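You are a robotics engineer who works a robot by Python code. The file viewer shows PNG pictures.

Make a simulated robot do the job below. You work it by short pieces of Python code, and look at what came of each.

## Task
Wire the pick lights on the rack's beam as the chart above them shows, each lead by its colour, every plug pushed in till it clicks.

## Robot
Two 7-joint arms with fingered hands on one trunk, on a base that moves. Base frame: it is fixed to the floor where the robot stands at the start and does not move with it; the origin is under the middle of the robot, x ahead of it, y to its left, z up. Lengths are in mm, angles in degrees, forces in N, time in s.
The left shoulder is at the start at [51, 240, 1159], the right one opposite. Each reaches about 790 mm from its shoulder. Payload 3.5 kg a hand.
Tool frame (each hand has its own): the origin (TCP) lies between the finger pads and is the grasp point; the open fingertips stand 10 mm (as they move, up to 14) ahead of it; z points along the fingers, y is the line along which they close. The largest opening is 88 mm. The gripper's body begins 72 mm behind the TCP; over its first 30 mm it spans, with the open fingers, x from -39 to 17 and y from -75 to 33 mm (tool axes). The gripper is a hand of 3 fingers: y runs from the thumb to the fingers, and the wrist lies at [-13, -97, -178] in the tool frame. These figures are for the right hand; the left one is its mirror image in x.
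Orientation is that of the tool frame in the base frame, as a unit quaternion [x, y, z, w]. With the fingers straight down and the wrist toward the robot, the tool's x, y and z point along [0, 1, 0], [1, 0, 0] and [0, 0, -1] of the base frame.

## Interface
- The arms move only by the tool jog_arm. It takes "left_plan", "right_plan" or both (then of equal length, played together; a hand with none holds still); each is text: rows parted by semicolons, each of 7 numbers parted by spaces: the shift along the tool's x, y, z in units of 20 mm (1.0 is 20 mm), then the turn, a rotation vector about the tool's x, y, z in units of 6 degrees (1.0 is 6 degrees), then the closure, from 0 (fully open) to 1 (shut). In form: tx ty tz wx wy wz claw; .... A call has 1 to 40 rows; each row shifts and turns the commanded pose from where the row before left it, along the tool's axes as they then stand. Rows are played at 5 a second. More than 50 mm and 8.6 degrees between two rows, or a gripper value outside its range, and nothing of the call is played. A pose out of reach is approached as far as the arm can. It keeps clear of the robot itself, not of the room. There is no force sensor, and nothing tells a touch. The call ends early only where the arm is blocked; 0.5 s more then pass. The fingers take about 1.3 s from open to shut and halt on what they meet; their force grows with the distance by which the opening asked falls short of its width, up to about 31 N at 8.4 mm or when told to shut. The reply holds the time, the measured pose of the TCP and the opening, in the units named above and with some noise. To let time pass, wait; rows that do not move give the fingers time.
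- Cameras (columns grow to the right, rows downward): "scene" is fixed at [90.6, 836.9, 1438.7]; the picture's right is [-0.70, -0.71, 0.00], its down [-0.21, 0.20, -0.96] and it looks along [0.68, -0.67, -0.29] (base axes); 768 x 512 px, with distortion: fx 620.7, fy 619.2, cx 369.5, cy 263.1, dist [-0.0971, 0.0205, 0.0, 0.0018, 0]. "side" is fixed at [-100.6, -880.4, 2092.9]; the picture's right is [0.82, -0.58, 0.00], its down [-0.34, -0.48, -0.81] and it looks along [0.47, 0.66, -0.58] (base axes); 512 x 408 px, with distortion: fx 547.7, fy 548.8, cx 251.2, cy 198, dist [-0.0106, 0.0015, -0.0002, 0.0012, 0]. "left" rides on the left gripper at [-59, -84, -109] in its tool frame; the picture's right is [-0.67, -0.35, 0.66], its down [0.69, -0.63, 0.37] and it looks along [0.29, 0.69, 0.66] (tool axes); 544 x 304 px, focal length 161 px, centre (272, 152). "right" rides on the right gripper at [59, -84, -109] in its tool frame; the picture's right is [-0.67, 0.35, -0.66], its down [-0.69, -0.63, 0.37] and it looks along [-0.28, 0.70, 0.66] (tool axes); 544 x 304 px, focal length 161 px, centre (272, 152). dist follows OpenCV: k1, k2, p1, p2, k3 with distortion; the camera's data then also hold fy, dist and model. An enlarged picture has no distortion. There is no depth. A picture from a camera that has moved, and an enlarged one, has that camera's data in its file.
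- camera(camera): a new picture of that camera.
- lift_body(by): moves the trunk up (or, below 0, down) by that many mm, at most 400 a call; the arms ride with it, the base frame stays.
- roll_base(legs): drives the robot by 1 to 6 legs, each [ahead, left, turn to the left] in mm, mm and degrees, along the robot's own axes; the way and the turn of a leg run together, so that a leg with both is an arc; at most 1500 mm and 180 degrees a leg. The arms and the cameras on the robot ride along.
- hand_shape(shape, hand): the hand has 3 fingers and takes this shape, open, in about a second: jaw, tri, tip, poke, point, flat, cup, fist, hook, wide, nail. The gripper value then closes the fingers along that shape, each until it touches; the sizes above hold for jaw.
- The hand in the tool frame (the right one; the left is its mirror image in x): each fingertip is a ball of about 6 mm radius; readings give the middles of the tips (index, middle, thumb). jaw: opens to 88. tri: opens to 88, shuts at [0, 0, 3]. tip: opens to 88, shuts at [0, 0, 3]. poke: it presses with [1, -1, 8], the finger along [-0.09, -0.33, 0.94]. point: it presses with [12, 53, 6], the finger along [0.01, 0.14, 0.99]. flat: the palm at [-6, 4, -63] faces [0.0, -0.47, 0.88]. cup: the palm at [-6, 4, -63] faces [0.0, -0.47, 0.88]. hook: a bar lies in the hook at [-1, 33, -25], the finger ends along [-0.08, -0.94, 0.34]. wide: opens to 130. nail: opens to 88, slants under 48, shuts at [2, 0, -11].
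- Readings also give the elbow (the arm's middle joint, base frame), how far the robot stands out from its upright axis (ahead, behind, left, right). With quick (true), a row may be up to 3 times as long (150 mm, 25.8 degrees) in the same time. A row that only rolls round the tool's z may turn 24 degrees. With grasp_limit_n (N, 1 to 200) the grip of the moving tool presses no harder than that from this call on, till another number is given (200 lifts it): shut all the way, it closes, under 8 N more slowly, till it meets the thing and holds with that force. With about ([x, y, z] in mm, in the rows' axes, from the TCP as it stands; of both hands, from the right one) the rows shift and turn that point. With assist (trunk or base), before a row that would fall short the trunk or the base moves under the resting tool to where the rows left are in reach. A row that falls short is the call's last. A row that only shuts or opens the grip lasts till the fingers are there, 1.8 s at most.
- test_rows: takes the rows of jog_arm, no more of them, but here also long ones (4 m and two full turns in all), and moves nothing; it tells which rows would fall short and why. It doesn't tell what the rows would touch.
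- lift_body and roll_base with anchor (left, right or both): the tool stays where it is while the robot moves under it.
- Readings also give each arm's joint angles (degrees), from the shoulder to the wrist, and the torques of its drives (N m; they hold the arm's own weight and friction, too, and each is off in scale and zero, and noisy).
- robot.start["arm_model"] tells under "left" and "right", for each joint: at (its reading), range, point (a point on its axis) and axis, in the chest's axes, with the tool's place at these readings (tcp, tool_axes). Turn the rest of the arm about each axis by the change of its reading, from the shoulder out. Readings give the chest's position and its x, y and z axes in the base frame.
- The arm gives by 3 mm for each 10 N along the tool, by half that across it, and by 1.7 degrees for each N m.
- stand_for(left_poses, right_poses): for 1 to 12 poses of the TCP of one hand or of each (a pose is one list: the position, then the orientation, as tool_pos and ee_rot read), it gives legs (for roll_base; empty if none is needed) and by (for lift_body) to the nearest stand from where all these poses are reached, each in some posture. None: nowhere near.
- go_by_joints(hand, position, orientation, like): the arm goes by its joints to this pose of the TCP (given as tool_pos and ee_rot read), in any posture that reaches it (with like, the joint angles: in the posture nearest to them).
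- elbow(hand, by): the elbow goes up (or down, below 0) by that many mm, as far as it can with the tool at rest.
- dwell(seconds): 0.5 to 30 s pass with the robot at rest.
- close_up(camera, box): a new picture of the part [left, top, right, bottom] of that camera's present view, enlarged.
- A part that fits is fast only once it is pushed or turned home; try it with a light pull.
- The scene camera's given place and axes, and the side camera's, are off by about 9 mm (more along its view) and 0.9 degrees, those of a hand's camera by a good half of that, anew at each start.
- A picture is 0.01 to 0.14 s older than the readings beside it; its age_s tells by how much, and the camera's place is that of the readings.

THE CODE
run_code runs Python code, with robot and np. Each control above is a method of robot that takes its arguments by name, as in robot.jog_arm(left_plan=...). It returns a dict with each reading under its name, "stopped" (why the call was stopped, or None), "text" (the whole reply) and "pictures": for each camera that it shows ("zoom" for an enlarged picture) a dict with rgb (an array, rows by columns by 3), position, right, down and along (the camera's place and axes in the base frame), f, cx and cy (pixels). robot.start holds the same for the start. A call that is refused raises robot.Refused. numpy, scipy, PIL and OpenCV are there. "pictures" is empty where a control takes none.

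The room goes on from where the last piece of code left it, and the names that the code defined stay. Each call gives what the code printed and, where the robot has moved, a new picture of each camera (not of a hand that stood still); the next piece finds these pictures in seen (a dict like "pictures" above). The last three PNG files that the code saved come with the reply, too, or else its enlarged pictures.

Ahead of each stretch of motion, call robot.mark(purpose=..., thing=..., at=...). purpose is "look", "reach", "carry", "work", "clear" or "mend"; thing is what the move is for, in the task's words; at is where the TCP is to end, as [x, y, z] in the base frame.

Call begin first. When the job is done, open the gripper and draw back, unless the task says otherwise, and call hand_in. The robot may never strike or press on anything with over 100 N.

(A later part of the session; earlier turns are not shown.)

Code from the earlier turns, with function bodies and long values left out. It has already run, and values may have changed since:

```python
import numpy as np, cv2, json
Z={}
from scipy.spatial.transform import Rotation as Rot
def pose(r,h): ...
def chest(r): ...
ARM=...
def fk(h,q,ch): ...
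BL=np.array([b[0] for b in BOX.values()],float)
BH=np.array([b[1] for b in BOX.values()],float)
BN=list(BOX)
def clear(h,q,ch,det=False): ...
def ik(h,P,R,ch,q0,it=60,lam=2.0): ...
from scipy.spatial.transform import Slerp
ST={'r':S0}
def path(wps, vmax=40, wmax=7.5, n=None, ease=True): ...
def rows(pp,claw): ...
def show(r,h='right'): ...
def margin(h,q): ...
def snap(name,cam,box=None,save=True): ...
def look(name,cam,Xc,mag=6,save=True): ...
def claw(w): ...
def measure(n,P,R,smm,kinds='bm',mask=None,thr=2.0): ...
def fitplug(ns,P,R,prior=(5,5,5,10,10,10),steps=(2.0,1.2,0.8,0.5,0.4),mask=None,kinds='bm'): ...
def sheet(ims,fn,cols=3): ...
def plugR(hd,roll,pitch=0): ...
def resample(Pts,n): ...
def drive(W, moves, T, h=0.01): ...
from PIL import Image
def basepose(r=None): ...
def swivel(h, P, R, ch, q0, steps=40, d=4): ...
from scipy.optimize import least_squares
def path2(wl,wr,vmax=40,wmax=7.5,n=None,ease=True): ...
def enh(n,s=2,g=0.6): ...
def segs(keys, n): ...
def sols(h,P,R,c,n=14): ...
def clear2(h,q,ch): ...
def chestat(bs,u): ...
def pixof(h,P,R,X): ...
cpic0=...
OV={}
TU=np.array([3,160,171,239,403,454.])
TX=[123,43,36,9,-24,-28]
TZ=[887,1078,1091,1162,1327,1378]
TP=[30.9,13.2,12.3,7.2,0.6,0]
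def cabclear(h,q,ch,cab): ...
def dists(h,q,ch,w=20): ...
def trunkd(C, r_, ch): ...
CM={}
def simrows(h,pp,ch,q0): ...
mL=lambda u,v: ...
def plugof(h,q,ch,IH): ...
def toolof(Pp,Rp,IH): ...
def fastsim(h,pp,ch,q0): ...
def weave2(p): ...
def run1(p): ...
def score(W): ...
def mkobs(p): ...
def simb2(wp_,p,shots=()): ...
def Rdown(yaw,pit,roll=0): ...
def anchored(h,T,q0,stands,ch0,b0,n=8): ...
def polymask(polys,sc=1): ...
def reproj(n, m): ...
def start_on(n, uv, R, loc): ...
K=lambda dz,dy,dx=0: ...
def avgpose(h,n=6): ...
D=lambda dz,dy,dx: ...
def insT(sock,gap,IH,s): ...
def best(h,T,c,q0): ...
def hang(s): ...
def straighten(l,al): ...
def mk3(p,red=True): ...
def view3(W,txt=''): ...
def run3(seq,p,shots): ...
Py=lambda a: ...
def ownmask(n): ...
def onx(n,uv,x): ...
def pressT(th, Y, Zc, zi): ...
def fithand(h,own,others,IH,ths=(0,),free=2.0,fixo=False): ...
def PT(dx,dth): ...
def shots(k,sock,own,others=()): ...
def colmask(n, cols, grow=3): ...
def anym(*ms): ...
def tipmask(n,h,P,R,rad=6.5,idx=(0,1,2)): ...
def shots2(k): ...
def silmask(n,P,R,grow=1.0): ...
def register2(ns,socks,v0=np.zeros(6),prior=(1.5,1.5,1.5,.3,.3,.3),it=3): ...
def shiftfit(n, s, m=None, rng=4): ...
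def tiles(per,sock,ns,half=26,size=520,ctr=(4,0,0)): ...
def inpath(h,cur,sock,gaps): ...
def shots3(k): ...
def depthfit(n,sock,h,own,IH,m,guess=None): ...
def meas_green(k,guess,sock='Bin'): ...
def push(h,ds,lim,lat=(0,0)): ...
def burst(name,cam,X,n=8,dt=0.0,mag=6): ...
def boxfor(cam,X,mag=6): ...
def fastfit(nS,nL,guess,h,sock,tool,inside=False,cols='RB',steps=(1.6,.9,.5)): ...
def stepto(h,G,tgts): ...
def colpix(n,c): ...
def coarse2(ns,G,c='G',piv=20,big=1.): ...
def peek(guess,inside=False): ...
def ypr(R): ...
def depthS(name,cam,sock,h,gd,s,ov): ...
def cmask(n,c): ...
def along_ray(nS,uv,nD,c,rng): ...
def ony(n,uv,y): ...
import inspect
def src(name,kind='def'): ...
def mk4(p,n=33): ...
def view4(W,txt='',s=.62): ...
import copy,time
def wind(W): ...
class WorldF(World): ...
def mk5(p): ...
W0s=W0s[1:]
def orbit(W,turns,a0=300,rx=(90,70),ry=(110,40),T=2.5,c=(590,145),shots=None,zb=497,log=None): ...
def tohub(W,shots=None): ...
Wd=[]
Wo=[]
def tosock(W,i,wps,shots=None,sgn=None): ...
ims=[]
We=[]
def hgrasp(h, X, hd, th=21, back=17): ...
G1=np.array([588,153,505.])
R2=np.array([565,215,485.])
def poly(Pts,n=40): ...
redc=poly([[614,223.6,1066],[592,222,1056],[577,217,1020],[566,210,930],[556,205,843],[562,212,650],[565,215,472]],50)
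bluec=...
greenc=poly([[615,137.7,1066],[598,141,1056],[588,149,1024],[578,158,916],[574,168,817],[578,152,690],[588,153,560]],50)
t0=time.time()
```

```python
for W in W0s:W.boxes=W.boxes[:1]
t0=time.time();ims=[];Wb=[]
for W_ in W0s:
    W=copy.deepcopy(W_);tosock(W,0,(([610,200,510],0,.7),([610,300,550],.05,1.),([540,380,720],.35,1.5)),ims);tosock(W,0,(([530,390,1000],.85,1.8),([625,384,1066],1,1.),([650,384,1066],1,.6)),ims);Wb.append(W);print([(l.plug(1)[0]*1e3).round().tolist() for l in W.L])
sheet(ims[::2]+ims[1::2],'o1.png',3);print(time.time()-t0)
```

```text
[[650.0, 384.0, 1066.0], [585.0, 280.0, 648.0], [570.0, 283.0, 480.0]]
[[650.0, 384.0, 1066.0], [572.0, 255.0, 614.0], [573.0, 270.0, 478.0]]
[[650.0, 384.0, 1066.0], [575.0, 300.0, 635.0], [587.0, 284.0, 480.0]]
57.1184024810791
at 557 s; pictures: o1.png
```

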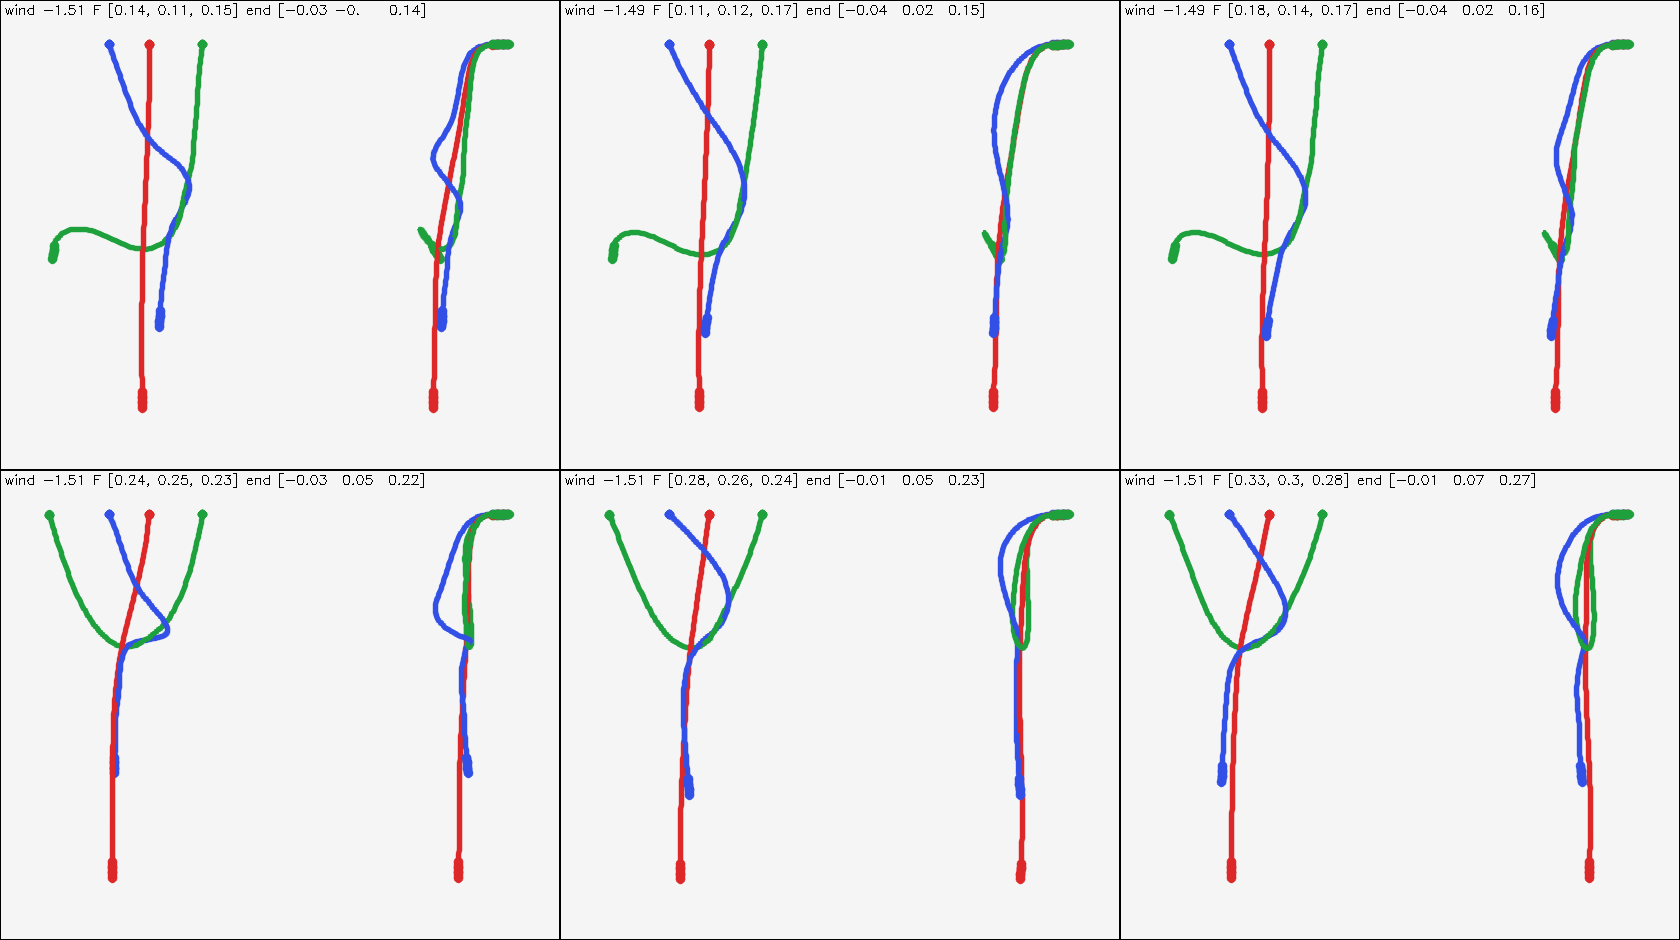

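```python
def IHof(h,th=21):
    T=hgrasp(h,[0,0,0],0,th);Rp=np.stack([[0,0,-1.],T[1][:,1],np.cross([0,0,-1.],T[1][:,1])],1);return T[1].T@(-T[0]),T[1].T@Rp
def sideT(h,sock,gap,IH=None):
    IH=IH or IHof(h)
    for s in (1,-1):
        T=insT(sock,gap,IH,s)
        if T[1][2,1]>0:return T
print(IHof('left'),sideT('left','hub',0),sideT('right','Bout',0))
def bq(h,T,c,q0):
    S=swivel(h,*T,c,q0,12,7)
    if not S:return (-99,None)
    sc=lambda q:min(margin(h,q),clear2(h,q,c)-10,q[5]*1.5,q[1]+10,q[3]-15,trunkd(*dists(h,q,c)[:2],c).min()-50,118-abs(q[5]))
    q=max(S,key=sc);return round(sc(q)),q.round().astype(int).tolist()
t0=time.time()
for u in (60,90,120,240):
  for bx in (70,106,140):
    for by in (215,245):
        c=chestat([bx,by,0],u)
        o=[bq('left',hgrasp('left',G1,-122),c,[60,28,-75,55,-20,45,115]),bq('left',sideT('left','hub',0),c,[55,61,-71,84,20,89,12]),bq('right',hgrasp('right',[585,180,650],70),c,[30,30,-30,80,-30,30,80]),bq('right',sideT('right','Bout',0),c,[34,32,-30,86,-11,64,40])]
        print(u,bx,by,[a for a,b in o],o[1][1],o[3][1])
print(time.time()-t0)
```

```text
(array([15.87,  0.  ,  9.09]), array([[ 0.93,  0.  , -0.36],
       [ 0.  ,  1.  ,  0.  ],
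       [ 0.36,  0.  ,  0.93]])) (array([ 618.15,  386.33, 1066.16]), array([[ 0.93, -0.  ,  0.36],
       [ 0.36,  0.  , -0.93],
       [-0.  ,  1.  ,  0.  ]])) (array([ 619.49,   70.53, 1066.16]), array([[-0.94, -0.  ,  0.35],
       [ 0.35,  0.  ,  0.94],
       [-0.  ,  1.  , -0.  ]]))
60 70 215 [40, 22, -63, 16] [132, 97, -115, 117, 56, 72, 11] [62, 83, -28, 116, 48, 40, 30]
60 70 245 [35, 11, -58, 16] [132, 93, -115, 118, 61, 71, 5] [59, 88, -27, 114, 45, 47, 32]
60 106 215 [35, 15, -63, 16] [130, 103, -112, 125, 57, 69, 10] [53, 86, -20, 124, 55, 39, 24]
60 106 245 [27, 2, -58, 16] [131, 99, -112, 127, 63, 67, 3] [48, 93, -18, 122, 51, 49, 26]
60 140 215 [18, 11, -61, 13] [128, 109, -109, 132, 57, 66, 9] [40, 75, 0, 131, 44, 25, 38]
60 140 245 [9, -4, -56, 16] [129, 104, -110, 134, 64, 65, 2] [30, 98, -2, 128, 56, 52, 20]
90 70 215 [21, 24, -49, 16] [125, 91, -119, 113, 53, 81, 4] [60, 79, -34, 113, 42, 45, 27]
90 70 245 [15, 11, -45, 16] [125, 87, -118, 115, 58, 80, 0] [55, 82, -30, 111, 38, 50, 32]
90 106 215 [34, 16, -49, 16] [124, 97, -117, 121, 53, 78, 3] [42, 61, -6, 120, 9, 27, 63]
90 106 245 [30, 4, -45, 16] [45, 72, -15, 121, 36, 32, 36] [38, 65, -2, 118, 9, 33, 63]
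90 140 215 [37, 10, -48, 16] [117, 103, -110, 129, 53, 74, 2] [36, 62, -1, 127, 12, 24, 62]
90 140 245 [33, -3, -44, 16] [38, 74, -10, 128, 42, 31, 31] [31, 65, 4, 125, 12, 31, 62]
120 70 215 [-99, 24, -36, 16] [50, 73, -30, 107, 28, 49, 35] [45, 56, -14, 107, 2, 37, 59]
120 70 245 [-99, 17, -32, 16] [49, 65, -25, 108, 23, 40, 40] [42, 60, -12, 105, 2, 43, 59]
120 106 215 [-99, 22, -36, 16] [37, 69, -15, 115, 21, 42, 43] [38, 58, -10, 116, 5, 34, 59]
120 106 245 [-99, 10, -33, 16] [42, 67, -20, 117, 26, 37, 38] [44, 80, -29, 114, 35, 53, 27]
120 140 215 [25, 16, -35, 16] [30, 71, -10, 122, 26, 40, 39] [43, 81, -30, 124, 45, 48, 17]
120 140 245 [20, 7, -32, 16] [34, 66, -13, 124, 26, 33, 39] [37, 84, -25, 121, 40, 54, 21]
240 70 215 [-99, 24, 27, 16] [58, 62, -71, 80, 25, 82, 13] [47, 53, -50, 81, 13, 70, 25]
240 70 245 [-99, 24, 30, 16] [44, 51, -45, 82, 9, 66, 28] [37, 45, -26, 78, -12, 68, 44]
240 106 215 [-99, 24, 21, 16] [54, 67, -70, 91, 27, 80, 8] [41, 57, -47, 91, 14, 66, 23]
240 106 245 [-99, 24, 25, 16] [39, 55, -44, 92, 13, 63, 25] [30, 47, -24, 88, -10, 64, 44]
240 140 215 [-99, 24, 18, 16] [29, 58, -35, 98, 8, 63, 29] [37, 61, -47, 99, 18, 65, 18]
240 140 245 [-99, 24, 22, 16] [31, 55, -36, 100, 9, 58, 28] [24, 49, -22, 97, -9, 61, 43]
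7.714539289474487
at 557 s; pictures: none, as the robot has not moved
```

```python
def parts(h,q,c):
    q=np.array(q,float);return dict(q=q.round().astype(int).tolist(),m=round(margin(h,q)),room=clear(h,q,c,True),c2=round(clear2(h,q,c)),body=round(trunkd(*dists(h,q,c)[:2],c).min()),el=fk(h,q,c)[2][3].round().tolist())
def allp(h,T,c,n=8):
    S=sols(h,*T,c,n)
    for fam in (1,-1):
        S_=[q for q in S if q[5]*fam>0]
        if S_:
            sc=lambda q:min(margin(h,q),clear2(h,q,c)-10,trunkd(*dists(h,q,c)[:2],c).min()-50,118-abs(q[5]),q[3]-15)
            q=max(S_,key=sc);print('  ',round(sc(q)),parts(h,q,c))
for u in (90,):
    c=chestat([106,225,0],u);print(c[0])
    for hd in (-20,20,45,70,100,130):
        print(hd);allp('right',hgrasp('right',[585,180,650],hd),c)
    allp('right',sideT('right','Bout',0),c);allp('left',sideT('left','hub',0),c)
```

```text
[184.67 225.   992.84]
-20
20
   -6 {'q': [35, 19, -65, 112, -12, -124, -158], 'm': 14, 'room': (135, 19, 'shelf'), 'c2': 200, 'body': 88, 'el': [321.0, -67.0, 696.0]}
45
   23 {'q': [19, 25, -48, 121, 111, 70, -56], 'm': 23, 'room': (113, 19, 'shelf'), 'c2': 192, 'body': 78, 'el': [243.0, -118.0, 695.0]}
   15 {'q': [14, 21, -43, 121, -33, -63, 155], 'm': 17, 'room': (113, 19, 'shelf'), 'c2': 192, 'body': 65, 'el': [215.0, -97.0, 688.0]}
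70
   22 {'q': [26, 44, -48, 122, 140, 41, -48], 'm': 22, 'room': (87, 19, 'shelf'), 'c2': 161, 'body': 144, 'el': [290.0, -197.0, 746.0]}
   24 {'q': [7, 14, -20, 120, 24, -34, 77], 'm': 24, 'room': (87, 19, 'shelf'), 'c2': 161, 'body': 78, 'el': [178.0, -75.0, 687.0]}
100
   34 {'q': [45, 58, -59, 110, -6, 0, 133], 'm': 34, 'room': (56, 19, 'shelf'), 'c2': 101, 'body': 230, 'el': [370.0, -231.0, 820.0]}
   36 {'q': [18, 13, -6, 108, 88, -64, 34], 'm': 36, 'room': (56, 19, 'shelf'), 'c2': 101, 'body': 125, 'el': [242.0, -73.0, 683.0]}
130
   10 {'q': [36, 10, 3, 86, -132, 106, 145], 'm': 27, 'room': (20, 12, 'shelf'), 'c2': 20, 'body': 181, 'el': [337.0, -45.0, 698.0]}
   10 {'q': [36, 11, 2, 86, 115, -105, 32], 'm': 34, 'room': (20, 12, 'shelf'), 'c2': 20, 'body': 182, 'el': [337.0, -48.0, 698.0]}
   16 {'q': [40, 55, 1, 119, -13, 28, 83], 'm': 25, 'room': (21, 19, 'lights'), 'c2': 26, 'body': 186, 'el': [362.0, -237.0, 822.0]}
   16 {'q': [43, 32, 14, 120, 137, -43, -38], 'm': 24, 'room': (21, 19, 'lights'), 'c2': 26, 'body': 186, 'el': [383.0, -151.0, 756.0]}
   24 {'q': [49, 16, 25, 120, -89, 63, 126], 'm': 24, 'room': (23, 19, 'lights'), 'c2': 34, 'body': 187, 'el': [403.0, 522.0, 735.0]}
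   11 {'q': [42, 74, -12, 120, -129, -36, -122], 'm': 24, 'room': (21, 9, 'film'), 'c2': 21, 'body': 187, 'el': [349.0, 734.0, 905.0]}
at 557 s; pictures: none, as the robot has not moved
```

```python
def mv(W,i,P,T,R=None):
    R=W.L[i].plug(1)[1].copy() if R is None else R;drive(W,{(i,1):(np.array(P,float),R)},T)
t0=time.time();ims=[];Wa=[]
for W_ in W0s:
    W=copy.deepcopy(W_);R0=W.L[0].plug(1)[1].copy();o=[]
    for P,T in (([625,215,512],.8),([625,280,545],.8),([600,290,730],1.5)):
        mv(W,0,P,T,R0);drive(W,{},.4);pb,Rb_=W.L[1].plug(1);Ng=resample(W.L[0].N*1e3,200)[0];X=pb*1e3-Rb_[:,0]*25;j=np.linalg.norm(Ng-X,axis=1).argmin()
        o.append(((pb*1e3).round().tolist(),round(np.degrees(np.arctan2(Rb_[1,2],Rb_[0,2]))),(Ng[j]-X).round().tolist()))
        if P[1]>250:ims.append(view4(W,str(P)))
    print(o);Wa.append(W)
sheet(ims[::2]+ims[1::2],'o1.png',3);print(time.time()-t0)
```

```text
[([622.0, 150.0, 690.0], 115, [-11.0, 1.0, 2.0]), ([612.0, 144.0, 683.0], 118, [7.0, 24.0, 16.0]), ([534.0, 142.0, 605.0], 47, [17.0, 13.0, 106.0])]
[([594.0, 191.0, 582.0], 42, [22.0, 10.0, 11.0]), ([575.0, 215.0, 575.0], 39, [30.0, 27.0, 45.0]), ([524.0, 184.0, 584.0], 32, [14.0, -5.0, 113.0])]
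[([626.0, 154.0, 688.0], 116, [-11.0, 1.0, -1.0]), ([575.0, 198.0, 584.0], 64, [30.0, 32.0, 49.0]), ([524.0, 160.0, 591.0], 43, [20.0, 4.0, 111.0])]
26.34716296195984
at 557 s; pictures: o1.png
```

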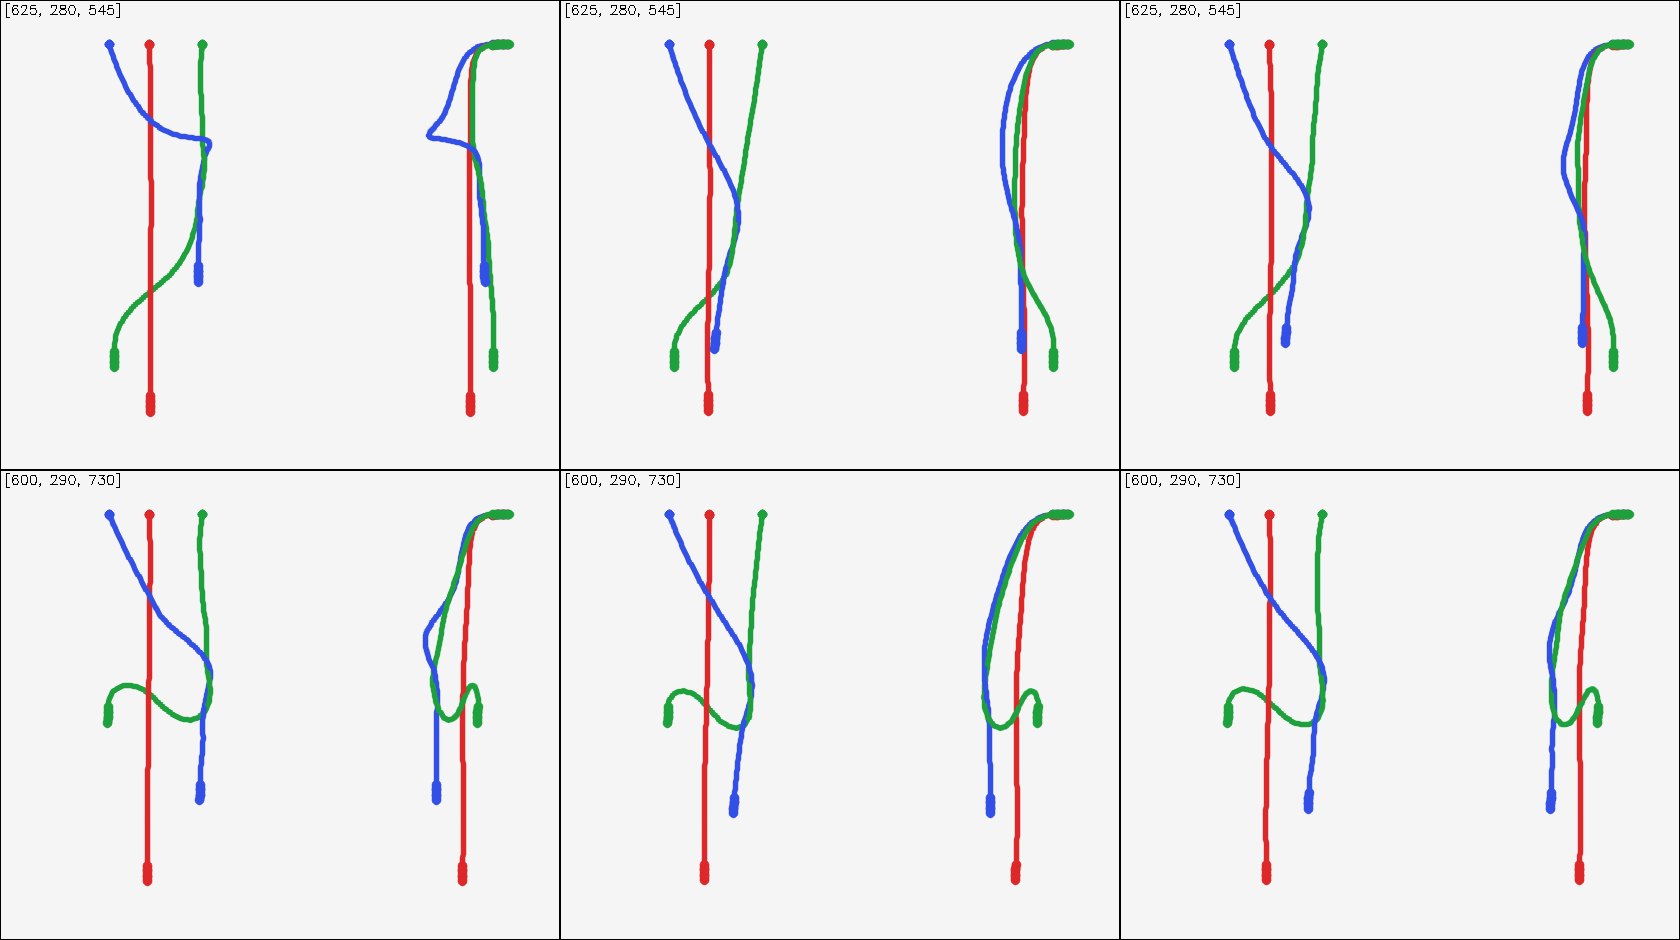

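```python
r=ST['r'];b0=basepose();ch0=chest(r);qL0=np.array(r['left_joint angles'],float);qR0=np.array(r['right_joint angles'],float)
print(b0,chestat(b0,240)[0],ch0[0])
bs1=np.array([90,228,0.]);uL=72
def trunkrun(h,T,q,bs,u0,u1,n=8):
    out=[];z0=chestat(bs,u0)[0][2]
    for u in np.linspace(u0,u1,n):
        c=chestat(bs,u);q,ok=ik(h,T[0]+[0,0,c[0][2]-z0],T[1],c,q);out.append((c,q,ok))
    return out
dz=chestat(bs1,240)[0][2]-chestat(bs1,uL)[0][2];print('dz',dz)
cl=chestat(bs1,uL);chh=chestat(bs1,240);cabs=[redc,bluec,greenc]
Tg=hgrasp('left',G1,-122);S=swivel('left',*Tg,cl,[60,28,-75,55,-20,45,115],12,8)
for q in S[::3]:print(parts('left',q,cl))
```

```text
[105.9 168.    0.4] [ 114.7   168.06 1163.01] [ 116.7  168.9 1164.9]
dz 192.0634224017399
{'q': [65, 26, -79, 58, -13, 37, 117], 'm': 49, 'room': (39, 5, 'bench'), 'c2': 39, 'body': 237, 'el': [445.0, 520.0, 751.0]}
{'q': [70, 27, -90, 58, 5, 37, 106], 'm': 50, 'room': (43, 5, 'bench'), 'c2': 43, 'body': 242, 'el': [461.0, 516.0, 767.0]}
{'q': [76, 26, -101, 58, 22, 40, 96], 'm': 46, 'room': (52, 5, 'bench'), 'c2': 52, 'body': 245, 'el': [476.0, 507.0, 784.0]}
{'q': [81, 24, -113, 57, 39, 45, 86], 'm': 34, 'room': (67, 5, 'bench'), 'c2': 67, 'body': 246, 'el': [490.0, 492.0, 802.0]}
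{'q': [62, 25, -72, 57, -25, 38, 123], 'm': 48, 'room': (39, 5, 'bench'), 'c2': 39, 'body': 233, 'el': [434.0, 520.0, 741.0]}
{'q': [57, 23, -61, 57, -44, 40, 132], 'm': 40, 'room': (42, 5, 'bench'), 'c2': 42, 'body': 226, 'el': [417.0, 517.0, 725.0]}
{'q': [53, 20, -50, 57, -63, 45, 138], 'm': 34, 'room': (51, 5, 'bench'), 'c2': 51, 'body': 216, 'el': [398.0, 508.0, 710.0]}
{'q': [49, 15, -37, 57, -80, 52, 142], 'm': 30, 'room': (66, 5, 'bench'), 'c2': 66, 'body': 204, 'el': [379.0, 493.0, 696.0]}
{'q': [64, 26, -76, 58, -19, 37, 120], 'm': 49, 'room': (39, 5, 'bench'), 'c2': 39, 'body': 235, 'el': [440.0, 520.0, 746.0]}
at 557 s; pictures: none, as the robot has not moved
```

```python
c=ch0
for h,sock,q0 in (('left','hub',qL0),('right','Bout',qR0),('right','Cin',qR0)):
    for gap in (-18,):
        T=sideT(h,sock,gap);S=swivel(h,*T,c,q0,10,10);print(sock)
        for q in sorted(S,key=lambda q:q[2])[::3]:print('  ',parts(h,q,c))
cl=chestat(b0,80);print('G1')
S=swivel('left',*Tg,cl,[60,28,-75,55,-20,45,115],8,10)
for q in sorted(S,key=lambda q:q[2])[::3]:print('  ',parts('left',q,cl))
```

```text
hub
   {'q': [95, 59, -139, 81, 36, 131, -22], 'm': 8, 'room': (5, 19, 'lights'), 'c2': 21, 'body': 296, 'el': [418.0, 584.0, 1202.0]}
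   {'q': [85, 65, -120, 82, 35, 115, -11], 'm': 27, 'room': (5, 19, 'lights'), 'c2': 21, 'body': 304, 'el': [394.0, 614.0, 1177.0]}
   {'q': [72, 69, -99, 82, 31, 102, 0], 'm': 48, 'room': (5, 19, 'lights'), 'c2': 21, 'body': 308, 'el': [371.0, 635.0, 1146.0]}
   {'q': [59, 68, -77, 82, 25, 91, 9], 'm': 62, 'room': (5, 19, 'lights'), 'c2': 21, 'body': 308, 'el': [349.0, 645.0, 1110.0]}
   {'q': [46, 64, -56, 82, 15, 82, 20], 'm': 62, 'room': (5, 19, 'lights'), 'c2': 21, 'body': 304, 'el': [329.0, 646.0, 1069.0]}
   {'q': [37, 57, -37, 81, 2, 75, 33], 'm': 63, 'room': (5, 19, 'lights'), 'c2': 21, 'body': 293, 'el': [313.0, 635.0, 1026.0]}
   {'q': [31, 48, -21, 81, -15, 72, 47], 'm': 63, 'room': (5, 19, 'lights'), 'c2': 21, 'body': 276, 'el': [302.0, 611.0, 983.0]}
Bout
   {'q': [67, 59, -85, 89, 38, 80, -2], 'm': 55, 'room': (3, 19, 'lights'), 'c2': 12, 'body': 275, 'el': [394.0, -264.0, 1106.0]}
   {'q': [54, 56, -65, 88, 28, 69, 10], 'm': 56, 'room': (3, 19, 'lights'), 'c2': 12, 'body': 270, 'el': [372.0, -268.0, 1061.0]}
   {'q': [44, 50, -47, 88, 14, 61, 23], 'm': 56, 'room': (3, 19, 'lights'), 'c2': 12, 'body': 258, 'el': [351.0, -258.0, 1016.0]}
   {'q': [37, 42, -33, 88, -4, 56, 38], 'm': 56, 'room': (3, 19, 'lights'), 'c2': 12, 'body': 240, 'el': [334.0, -237.0, 975.0]}
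   {'q': [33, 32, -20, 87, -24, 56, 52], 'm': 55, 'room': (3, 19, 'lights'), 'c2': 12, 'body': 219, 'el': [320.0, -205.0, 942.0]}
   {'q': [30, 22, -8, 87, -46, 60, 65], 'm': 45, 'room': (3, 19, 'lights'), 'c2': 12, 'body': 195, 'el': [311.0, -163.0, 916.0]}
   {'q': [30, 11, 5, 87, -67, 70, 73], 'm': 34, 'room': (3, 19, 'lights'), 'c2': 12, 'body': 171, 'el': [308.0, -113.0, 900.0]}
Cin
   {'q': [66, 66, -88, 84, 30, 93, 3], 'm': 59, 'room': (3, 19, 'lights'), 'c2': 20, 'body': 299, 'el': [370.0, -293.0, 1125.0]}
   {'q': [53, 64, -67, 84, 22, 82, 14], 'm': 60, 'room': (3, 19, 'lights'), 'c2': 20, 'body': 296, 'el': [349.0, -299.0, 1085.0]}
   {'q': [42, 59, -47, 83, 11, 74, 26], 'm': 61, 'room': (3, 19, 'lights'), 'c2': 20, 'body': 288, 'el': [330.0, -293.0, 1041.0]}
   {'q': [34, 50, -30, 83, -5, 69, 39], 'm': 61, 'room': (3, 19, 'lights'), 'c2': 20, 'body': 273, 'el': [315.0, -274.0, 998.0]}
   {'q': [30, 40, -15, 83, -24, 68, 53], 'm': 61, 'room': (3, 19, 'lights'), 'c2': 20, 'body': 253, 'el': [305.0, -243.0, 959.0]}
   {'q': [29, 29, -1, 83, -45, 72, 65], 'm': 52, 'room': (3, 19, 'lights'), 'c2': 20, 'body': 229, 'el': [303.0, -202.0, 928.0]}
   {'q': [30, 18, 12, 83, -66, 80, 73], 'm': 41, 'room': (3, 19, 'lights'), 'c2': 20, 'body': 206, 'el': [308.0, -152.0, 909.0]}
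G1
   {'q': [79, 31, -115, 61, 36, 50, 82], 'm': 32, 'room': (86, 12, 'drinks'), 'c2': 86, 'body': 253, 'el': [495.0, 472.0, 814.0]}
   {'q': [71, 33, -99, 62, 16, 44, 95], 'm': 48, 'room': (68, 5, 'bench'), 'c2': 68, 'body': 251, 'el': [473.0, 491.0, 793.0]}
   {'q': [64, 34, -84, 62, -5, 41, 108], 'm': 57, 'room': (58, 5, 'bench'), 'c2': 58, 'body': 246, 'el': [451.0, 501.0, 771.0]}
   {'q': [57, 32, -70, 61, -27, 42, 120], 'm': 52, 'room': (56, 5, 'bench'), 'c2': 56, 'body': 239, 'el': [428.0, 503.0, 750.0]}
   {'q': [51, 29, -56, 61, -50, 47, 130], 'm': 42, 'room': (63, 5, 'bench'), 'c2': 63, 'body': 227, 'el': [403.0, 496.0, 729.0]}
   {'q': [45, 23, -41, 61, -72, 54, 136], 'm': 36, 'room': (79, 5, 'bench'), 'c2': 79, 'body': 212, 'el': [378.0, 480.0, 709.0]}
at 557 s; pictures: none, as the robot has not moved
```

```python
uL=80;dz=chestat(b0,240)[0][2]-chestat(b0,uL)[0][2];cl=chestat(b0,uL);print(dz)
TA=hgrasp('left',[600,280,520],-112);TAh=(TA[0]+[0,0,dz],TA[1])
S=swivel('left',*TAh,ch0,[60,35,-75,70,-20,45,110],8,10)
for q in sorted(S,key=lambda q:q[2])[::2]:
    o=trunkrun('left',TAh,q,b0,240,uL,6);qa=o[-1][1]
    pp=path([TA,hgrasp('left',G1+[32,55,3],-120),Tg],vmax=20);Qs=simrows('left',pp,cl,qa)
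    print(q.round().astype(int).tolist(),'low',qa.round().astype(int).tolist(),'room',[round(clear('left',q_,c_)) for c_,q_,_ in o],'grasp',Qs[-1].round().astype(int).tolist(),round(min(clear('left',q_,cl) for q_ in Qs)))
print('G1 px',pixof('left',*TA,G1),'R2 px',pixof('left',*TA,R2),'red',cabclear('left',qa,cl,redc))
print('right')
for P,hd,th in (([520,30,850],40,21),([540,10,860],45,15),([500,20,870],35,30)):
    T=hgrasp('right',P,hd,th,0);S=sols('right',*T,ch0,6);S=[q for q in S if q[5]>0]
    best_=[]
    for q in S[::3]:
        o=trunkrun('right',T,q,b0,240,uL,5);best_.append((min(min(margin('right',q_),q_[5],trunkd(*dists('right',q_,c_)[:2],c_).min()-50) for c_,q_,_ in o),q.round().astype(int).tolist(),o[-1][1].round().astype(int).tolist()))
    print(P,sorted(best_)[-2:],'B1 px',pixof('right',*T,np.array([525,160,605.])),'G1 px low',pixof('right',T[0]-[0,0,dz],T[1],G1))
```

```text
182.33093832530676
[64, 30, -127, 41, 37, 71, 87] low [79, 48, -121, 71, 43, 59, 72] room [30, 30, 37, 61, 50, 24] grasp [81, 29, -121, 61, 42, 53, 79] 24
[60, 32, -114, 41, 24, 67, 92] low [71, 51, -107, 72, 30, 52, 81] room [30, 30, 37, 54, 33, -1] grasp [76, 32, -109, 61, 28, 47, 87] -1
[56, 34, -101, 42, 11, 64, 98] low [64, 52, -93, 72, 17, 47, 91] room [30, 30, 37, 42, 15, -20] grasp [70, 33, -97, 62, 14, 43, 96] -20
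[52, 34, -89, 42, -2, 62, 103] low [57, 51, -81, 72, 2, 44, 101] room [30, 30, 37, 35, -2, -30] grasp [65, 34, -87, 62, -2, 42, 106] -30
[48, 33, -76, 42, -17, 61, 109] low [51, 50, -69, 72, -13, 44, 111] room [30, 30, 37, 23, -14, -31] grasp [60, 33, -77, 62, -18, 41, 115] -31
[44, 32, -64, 41, -31, 62, 114] low [45, 47, -58, 71, -29, 45, 120] room [30, 30, 37, 13, -17, -28] grasp [55, 31, -66, 61, -34, 43, 123] -28
[41, 30, -52, 41, -46, 64, 119] low [40, 44, -47, 71, -45, 48, 128] room [30, 30, 37, 10, -9, -20] grasp [50, 29, -56, 61, -50, 47, 130] -20
[38, 27, -40, 41, -60, 67, 122] low [36, 39, -36, 71, -61, 53, 134] room [30, 30, 37, 17, 4, -6] grasp [46, 25, -45, 61, -67, 52, 135] -6
[36, 23, -28, 41, -75, 71, 124] low [32, 33, -24, 71, -77, 60, 138] room [30, 30, 37, 33, 23, 15] grasp [42, 20, -34, 61, -82, 59, 138] 15
G1 px (array([325.09, 178.53]), np.float64(253.49446301429546)) R2 px (array([310.53, 214.53]), np.float64(207.50143677071463)) red 62.904167167789
right
[520, 30, 850] [(np.float64(-5.8317717718904305), [7, 42, -51, 127, 113, 74, -44], [6, 43, -48, 136, 102, 75, -46]), (np.float64(-5.830407729583698), [-2, 34, -41, 126, 117, 63, -51], [-3, 33, -39, 136, 107, 61, -50])] B1 px (array([261.18, 336.32]), np.float64(250.32633691072147)) G1 px low (array([229.07, 273.29]), np.float64(263.37419168548934))
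[540, 10, 860] [(np.float64(10.581988938902953), [-8, 28, -27, 123, 131, 38, -50], [-10, 26, -23, 133, 124, 33, -49]), (np.float64(10.769163805864622), [-11, 20, -21, 123, 141, 31, -64], [-13, 17, -18, 133, 137, 26, -63])] B1 px (array([271.74, 365.01]), np.float64(235.7124465601251)) G1 px low (array([237.81, 293.85]), np.float64(255.77077530613636))
[500, 20, 870] [] B1 px (array([234.93, 324.26]), np.float64(275.68819860553765)) G1 px low (array([206.74, 269.91]), np.float64(277.7701688641726))
at 557 s; pictures: none, as the robot has not moved
```

```python
for uL in (80,95):
  dz=chestat(b0,240)[0][2]-chestat(b0,uL)[0][2];cl=chestat(b0,uL)
  TA=hgrasp('left',[575,268,520],-72);TAh=(TA[0]+[0,0,dz],TA[1])
  S=swivel('left',*TAh,ch0,[50,30,-70,60,-20,45,100],8,10);print(uL,dz)
  for q in sorted(S,key=lambda q:q[2])[::2]:
    o=trunkrun('left',TAh,q,b0,240,uL,6);qa=o[-1][1]
    pp=path([TA,hgrasp('left',[622,235,513],-92),hgrasp('left',G1+[24,40,3],-116),Tg],vmax=20);Qs=simrows('left',pp,cl,qa)
    print(q.round().astype(int).tolist(),'low',qa.round().astype(int).tolist(),'room',min([round(clear('left',q_,c_)) for c_,q_,_ in o]),'grasp',Qs[-1].round().astype(int).tolist(),round(min(clear('left',q_,cl) for q_ in Qs)),'minq6',Qs[:,5].min().round(),'red',round(min(cabclear('left',q_,cl,redc) for q_ in Qs)))
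print('G1 px',pixof('left',*TA,G1),'R2 px',pixof('left',*TA,R2),'red',cabclear('left',qa,cl,redc))
```

```text
80 182.33093832530676
[12, 30, -39, 84, 57, 4, 46] low [10, 28, -28, 98, 54, -1, 41] room 20 grasp [74, 33, -105, 62, 25, 46, 89] -26 minq6 -1.0 red 6
[11, 29, -38, 84, 43, 3, 59] low [10, 29, -28, 98, 40, -1, 56] room 19 grasp [72, 33, -102, 62, 19, 45, 92] -23 minq6 -1.0 red 6
[11, 29, -37, 84, 29, 3, 73] low [10, 29, -28, 98, 26, -1, 70] room 18 grasp [69, 34, -96, 62, 11, 43, 97] -19 minq6 -1.0 red 6
[11, 28, -36, 84, 14, 2, 87] low [10, 29, -29, 98, 12, -1, 84] room 18 grasp [66, 34, -89, 62, 1, 42, 104] -15 minq6 -1.0 red 6
[10, 28, -35, 84, 0, 2, 101] low [11, 29, -29, 98, -3, -1, 99] room 17 grasp [62, 33, -81, 62, -11, 41, 111] -11 minq6 -1.0 red 6
[10, 27, -35, 84, -15, 2, 115] low [11, 29, -29, 98, -17, -1, 113] room 16 grasp [58, 32, -72, 61, -25, 42, 119] -7 minq6 -1.0 red 6
[10, 27, -34, 84, -29, 3, 129] low [11, 30, -29, 98, -31, -1, 127] room 16 grasp [54, 31, -63, 61, -39, 44, 126] -2 minq6 -1.0 red 6
[9, 26, -33, 84, -44, 3, 142] low [11, 30, -29, 98, -45, -1, 141] room 15 grasp [50, 28, -54, 61, -53, 47, 131] 4 minq6 -1.0 red 6
[9, 25, -32, 84, -59, 4, 155] low [11, 30, -30, 98, -59, -1, 156] room 13 grasp [47, 25, -46, 61, -65, 51, 135] 10 minq6 -1.0 red 6
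95 164.08253068199474
[15, 32, -46, 79, 58, 11, 46] low [13, 31, -34, 93, 57, 6, 39] room 12 grasp [71, 27, -106, 52, 21, 52, 91] -15 minq6 6.0 red 6
[14, 29, -42, 79, 44, 9, 58] low [12, 30, -32, 93, 42, 4, 54] room 17 grasp [69, 28, -102, 52, 16, 50, 94] -11 minq6 4.0 red 6
[12, 28, -39, 79, 29, 7, 71] low [12, 29, -31, 92, 27, 4, 68] room 20 grasp [67, 28, -96, 52, 8, 49, 98] -8 minq6 4.0 red 6
[12, 27, -37, 79, 14, 7, 85] low [11, 28, -30, 92, 12, 3, 82] room 23 grasp [64, 28, -89, 52, -2, 48, 103] -3 minq6 3.0 red 6
[11, 26, -35, 79, 0, 6, 98] low [11, 28, -30, 92, -2, 3, 96] room 25 grasp [60, 28, -80, 52, -14, 47, 109] 2 minq6 3.0 red 6
[10, 25, -34, 79, -15, 7, 111] low [11, 27, -29, 92, -17, 3, 110] room 28 grasp [56, 27, -71, 52, -27, 48, 115] 7 minq6 3.0 red 6
[9, 24, -32, 79, -30, 7, 124] low [10, 26, -28, 92, -31, 4, 123] room 30 grasp [53, 25, -62, 51, -41, 50, 121] 14 minq6 4.0 red 6
[9, 22, -30, 79, -45, 8, 137] low [10, 26, -27, 92, -46, 4, 137] room 34 grasp [49, 23, -52, 51, -55, 53, 125] 23 minq6 4.0 red 6
[7, 20, -26, 79, -61, 11, 148] low [9, 24, -25, 92, -62, 6, 150] room 41 grasp [46, 20, -43, 51, -67, 57, 128] 34 minq6 6.0 red 6
G1 px (array([347.1 , 212.88]), np.float64(207.5626089259194)) R2 px (array([301.82, 231.12]), np.float64(181.74616762667063)) red 37.58640309056595
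at 557 s; pictures: none, as the robot has not moved
```

```python
def route(h,T0,q0,ch,stages,cables,m=45,cm=28,q6=28,per=4,nfev=25,other=None,extra=None,verbose=True,w=14):
    # stages: ('w',pose,wpos,wrot) waypoint (weights None: fixed) | ('t',bs,u0,u1) trunk run
    rng=ARM[h]['rng'];free=[i for i,s in enumerate(stages) if s[0]=='w' and s[2] is not None];d0=dists(h,q0,ch,w)[2]
    def wps(x):
        o=[]
        for i,s in enumerate(stages):
            if i in free:k=free.index(i);o.append((s[1][0]+x[6*k:6*k+3],Rot.from_rotvec(x[6*k+3:6*k+6],degrees=True).as_matrix()@s[1][1]))
            else:o.append(s[1] if s[0]=='w' else None)
        return o
    def run(x):
        T=T0;q=np.array(q0,float);c=ch;out=[]
        for s,Tn in zip(stages,wps(x)):
            if s[0]=='w':
                pp,_=segs([(T,0),(Tn,0)],[per]);Qs=fastsim(h,pp[1:],c,q);out+=[(c,q_,p_) for q_,p_ in zip(Qs,pp[1:])];q=Qs[-1];T=Tn
            else:
                z0=chestat(s[1],s[2])[0][2]
                for u in np.linspace(s[2],s[3],5)[1:]:
                    c=chestat(s[1],u);Tn=(T[0]+[0,0,c[0][2]-z0],T[1]);q=fastsim(h,[Tn,Tn],c,q)[-1];out.append((c,q,Tn))
                T=Tn
        return out
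    cend=None
    def f(x):
        out=run(x);e=[];n=len(out)
        for k,i in enumerate(free):e+=list(x[6*k:6*k+3]*stages[i][2])+list(x[6*k+3:6*k+6]*stages[i][3])
        Ce,re,de=dists(h,out[-1][1],out[-1][0],w);ce=[np.linalg.norm(Ce[:,None]-cb[None],axis=2).min(1)-re for cb in cables]
        for i,(c,q,T) in enumerate(out):
            C,r_,d=dists(h,q,c,w);need=np.minimum(m,d0+10*(i+1));need[13:]=np.minimum(need[13:],de[13:]+6*(n-1-i));e+=list(np.maximum(0,need-d)/5)+list(np.maximum(0,16-np.minimum(q-rng[:,0],rng[:,1]-q))/3)+[max(0,q6-q[5])/3,max(0,q[5]-105)/3,max(0,15-q[1])/3,max(0,25-q[3])/3,np.linalg.norm(C[-3:-1].mean(0)-T[0])/3]+list(np.maximum(0,55-trunkd(C,r_,c))/6)
            for cb,c_e in zip(cables,ce):e+=list(np.maximum(0,np.minimum(min(cm,8+6*i),c_e+3*(n-1-i))-(np.linalg.norm(C[:,None]-cb[None],axis=2).min(1)-r_))/4)
            if other is not None:
                Co,ro=other(c);e+=list(np.maximum(0,45-(np.linalg.norm(C[:,None]-Co[None],axis=2)-r_[:,None]-ro[None]).min(1))/6)
        e+=list(np.diff([q0]+[o[1] for o in out],axis=0).ravel()/25)+list(np.diff([T0[0]]+[o[2][0] for o in out],axis=0).ravel()/70)
        if extra:e+=list(extra(wps(x),out))
        return np.array(e)
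    x=least_squares(f,np.zeros(6*len(free)),max_nfev=nfev,x_scale=np.tile([3,3,3,1,1,1],len(free))).x if free else np.zeros(0);out=run(x)
    if verbose:
        for c,q,T in out[1::2]:print('  ',q.round().astype(int).tolist(),T[0].round().astype(int).tolist(),'z',T[1][:,2].round(2).tolist(),'el',fk(h,q,c)[2][3].round().astype(int).tolist(),clear(h,q,c,True),[round(cabclear(h,q,c,cb)) for cb in cables])
    return wps(x),out
uL=85;dz=chestat(b0,240)[0][2]-chestat(b0,uL)[0][2]
TL0=pose(r,'left');t0=time.time()
st=[('w',(np.array([565,345,960.]),Slerp([0,1],Rot.from_matrix([TL0[1],hgrasp('left',G1,-95,5)[1]]))(.4).as_matrix()),.004,.01),('w',hgrasp('left',[570,275,760],-95,5),.004,.01),('t',b0,240,uL),('w',hgrasp('left',[618,240,530],-105,10),.004,.01),('w',hgrasp('left',G1+[20,34,2],-119),None,None),('w',Tg,None,None)]
Wl,out=route('left',TL0,qL0,ch0,st,[redc,bluec]);print(time.time()-t0)
```

```text
   [55, 61, -81, 87, 21, 85, 27] [577, 310, 993] z [0.04, -1.0, -0.05] el [356, 628, 1073] (46, 19, 'lights') [79, 33]
   [56, 58, -92, 86, 20, 82, 43] [535, 290, 924] z [-0.2, -0.98, -0.09] el [362, 617, 1061] (92, 12, 'bench') [64, 54]
   [66, 54, -104, 80, 24, 67, 66] [557, 272, 866] z [-0.34, -0.9, -0.28] el [396, 590, 1079] (89, 5, 'film') [45, 87]
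   [75, 42, -118, 66, 21, 61, 92] [578, 254, 807] z [-0.52, -0.76, -0.39] el [437, 530, 1088] (78, 19, 'shelf') [41, 64]
   [80, 49, -117, 77, 23, 55, 90] [578, 254, 725] z [-0.52, -0.76, -0.39] el [458, 553, 1010] (45, 19, 'shelf') [38, 72]
   [86, 57, -114, 89, 25, 48, 86] [578, 254, 631] z [-0.52, -0.76, -0.39] el [483, 579, 916] (44, 7, 'bench') [29, 88]
   [83, 50, -111, 79, 30, 48, 88] [609, 234, 603] z [-0.46, -0.81, -0.35] el [489, 554, 884] (44, 12, 'shelf') [27, 104]
   [80, 42, -110, 67, 33, 49, 91] [640, 214, 575] z [-0.4, -0.86, -0.32] el [492, 523, 853] (49, 5, 'bench') [43, 124]
   [77, 38, -110, 63, 31, 50, 89] [624, 202, 550] z [-0.43, -0.84, -0.34] el [488, 507, 834] (56, 5, 'bench') [27, 138]
   [75, 33, -111, 57, 29, 53, 87] [609, 189, 525] z [-0.45, -0.82, -0.36] el [482, 489, 814] (70, 5, 'bench') [18, 136]
   [75, 32, -110, 58, 29, 51, 86] [599, 172, 524] z [-0.47, -0.8, -0.36] el [483, 481, 812] (77, 12, 'drinks') [18, 122]
   [75, 30, -110, 58, 29, 50, 86] [589, 155, 523] z [-0.49, -0.79, -0.36] el [484, 473, 809] (86, 12, 'drinks') [6, 109]
35.039854526519775
at 557 s; pictures: none, as the robot has not moved
```

```python
print([(CM[h][0]-pose(r,h)[0]).round(1) for h in ('left','right')])
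TRw=(CM['right'][0]+[-45,-35,-10],CM['right'][1])
a,b=path2([CM['left'],Wl[0],Wl[1]],[CM['right'],TRw],vmax=30,wmax=6.5)
Qa=simrows('left',a[1:],ch0,qL0);Qb=simrows('right',b[1:],ch0,qR0)
print(len(a)-1,Qa[-1].round(),min(clear('left',q,ch0) for q in Qa[1:]),min(cabclear('left',q,ch0,cb) for q in Qa for cb in (redc,bluec)),Qb[-1].round(),min(cabclear('right',q,ch0,cb) for q in Qb for cb in (greenc,bluec)))
o=trunkrun('right',TRw,Qb[-1],b0,240,uL,5);print([(q.round().astype(int).tolist(),round(clear('right',q,c)),round(cabclear('right',q,c,bluec)),round(trunkd(*dists('right',q,c)[:2],c).min())) for c,q,ok in o])
pl=dict(left_plan=rows(a,claw(32)),right_plan=rows(b,claw(32)));t=robot.test_rows(**pl)['text'];print('fall short' in t)
if 'fall short' not in t:
    robot.mark(purpose='reach',thing='free plug of the green lead',at=Wl[1][0].round().tolist())
    r=robot.jog_arm(**pl);show(r,'left');show(r,'right');CM['left']=a[-1];CM['right']=b[-1];print(chest(r)[0])
```

```text
[array([-0.2,  0. ,  0.4]), array([-0.4, -1.6,  2.3])]
17 [  75.   42. -119.   66.   21.   61.   92.] 29.971863516119015 24.166154246462085 [ 25.  38. -27.  95. -11.  65.  39.] 33.23705161032089
[([25, 38, -27, 95, -10, 65, 39], 68, 105, 211), ([25, 39, -26, 99, -10, 63, 39], 72, 76, 213), ([24, 40, -24, 103, -9, 61, 39], 90, 58, 214), ([25, 42, -22, 108, -9, 60, 39], 115, 60, 208), ([25, 43, -20, 113, -9, 58, 38], 109, 69, 197)]
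False
t 560.8 stopped None | left [575.  254.6 806.6] open 31.8 q [75.8, 43.2, -118.9, 67.9, 21.8, 60.5, 91.8] elbow [432.9, 536.4, 1093.6] clear (81, 19, 'shelf')
t 560.8 stopped None | right [ 566.1   62.4 1049.2] open 31.0 q [24.9, 38.0, -27.4, 96.1, -10.3, 64.0, 39.1] elbow [278.7, -233.9, 934.0] clear (70, 19, 'lights')
[ 116.7  167.4 1162.5]
at 561 s; pictures: scene, right, left, side
```

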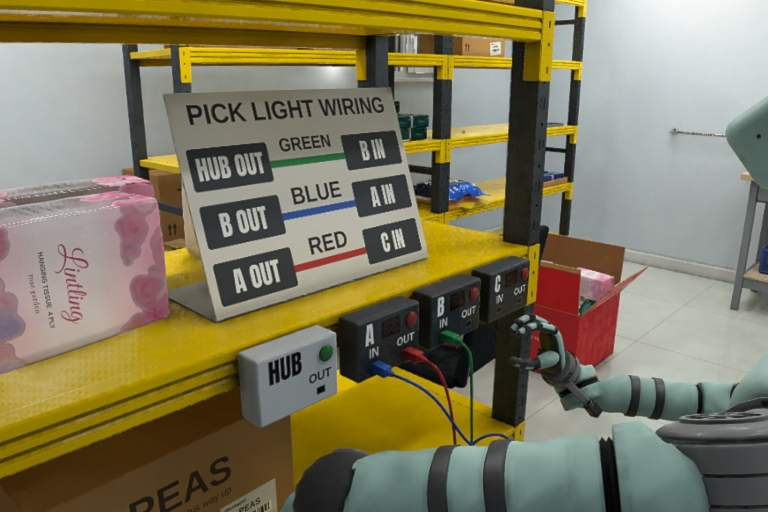

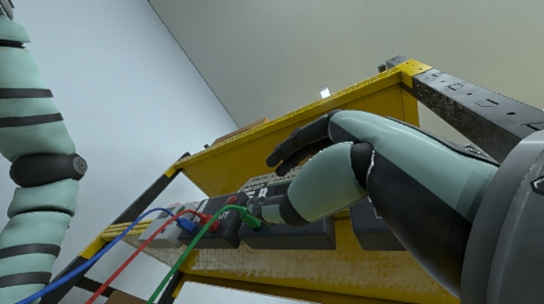

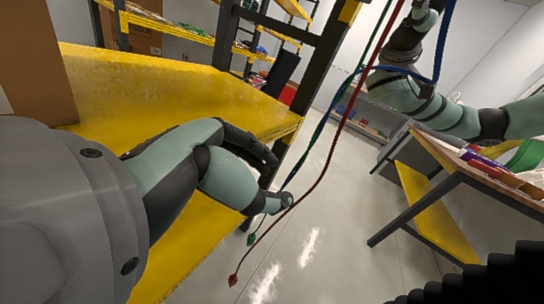

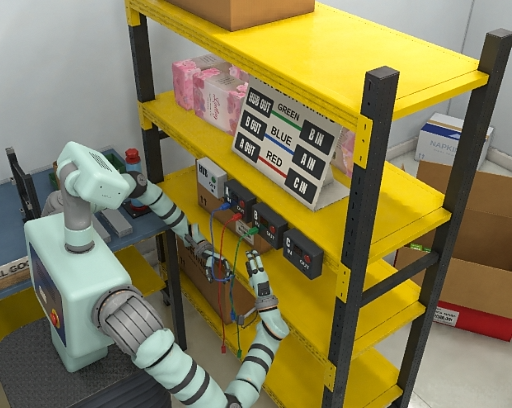

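```python
snap('Lh1','left',[195,222,286,292],save=False);look('Dh1','side',[580,180,530],6,save=False);OV['Dh1']=OV['Da5']
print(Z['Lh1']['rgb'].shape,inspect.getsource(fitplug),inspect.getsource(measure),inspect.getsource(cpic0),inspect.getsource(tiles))
Image.fromarray(enh('Lh1',2,.8)).save('o1.png');Image.fromarray(enh('Dh1',2,.8)).save('o2.png')
```

```text
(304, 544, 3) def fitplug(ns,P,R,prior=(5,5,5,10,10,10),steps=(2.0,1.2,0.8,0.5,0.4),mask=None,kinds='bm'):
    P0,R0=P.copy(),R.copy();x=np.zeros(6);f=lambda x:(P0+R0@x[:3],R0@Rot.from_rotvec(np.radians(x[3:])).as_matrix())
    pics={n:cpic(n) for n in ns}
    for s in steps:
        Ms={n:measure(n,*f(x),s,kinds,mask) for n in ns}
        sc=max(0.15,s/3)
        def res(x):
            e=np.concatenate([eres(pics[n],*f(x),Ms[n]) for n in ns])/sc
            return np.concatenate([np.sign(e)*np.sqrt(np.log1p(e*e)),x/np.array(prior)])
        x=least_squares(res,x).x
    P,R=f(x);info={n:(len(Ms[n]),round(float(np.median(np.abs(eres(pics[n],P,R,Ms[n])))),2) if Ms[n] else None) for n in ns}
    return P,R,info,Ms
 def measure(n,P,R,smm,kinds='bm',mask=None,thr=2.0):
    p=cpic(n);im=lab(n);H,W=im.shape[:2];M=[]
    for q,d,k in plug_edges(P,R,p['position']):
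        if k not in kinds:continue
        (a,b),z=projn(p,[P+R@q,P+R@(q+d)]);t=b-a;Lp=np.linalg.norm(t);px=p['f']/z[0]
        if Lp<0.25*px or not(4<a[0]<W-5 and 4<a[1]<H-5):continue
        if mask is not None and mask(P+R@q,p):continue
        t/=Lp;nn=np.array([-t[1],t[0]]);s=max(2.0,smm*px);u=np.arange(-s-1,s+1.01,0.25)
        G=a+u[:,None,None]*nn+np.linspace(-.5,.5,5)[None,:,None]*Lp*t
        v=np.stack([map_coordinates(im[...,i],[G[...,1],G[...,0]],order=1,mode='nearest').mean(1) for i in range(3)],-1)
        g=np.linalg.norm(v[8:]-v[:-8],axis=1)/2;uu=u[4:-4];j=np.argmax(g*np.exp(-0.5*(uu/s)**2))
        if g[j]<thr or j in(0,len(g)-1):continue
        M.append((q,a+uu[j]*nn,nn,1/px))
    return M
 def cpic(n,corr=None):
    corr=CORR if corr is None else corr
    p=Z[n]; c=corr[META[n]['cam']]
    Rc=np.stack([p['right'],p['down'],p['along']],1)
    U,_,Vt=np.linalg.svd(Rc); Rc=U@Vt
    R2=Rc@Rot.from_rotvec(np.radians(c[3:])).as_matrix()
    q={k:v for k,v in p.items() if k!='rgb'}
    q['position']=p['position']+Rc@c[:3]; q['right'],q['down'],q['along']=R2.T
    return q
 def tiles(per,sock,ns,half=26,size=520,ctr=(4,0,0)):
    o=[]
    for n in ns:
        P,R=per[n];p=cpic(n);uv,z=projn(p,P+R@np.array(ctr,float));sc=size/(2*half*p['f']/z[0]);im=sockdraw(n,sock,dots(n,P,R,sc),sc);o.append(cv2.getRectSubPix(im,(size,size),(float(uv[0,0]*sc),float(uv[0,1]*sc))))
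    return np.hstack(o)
at 561 s; pictures: o1.png, o2.png
```

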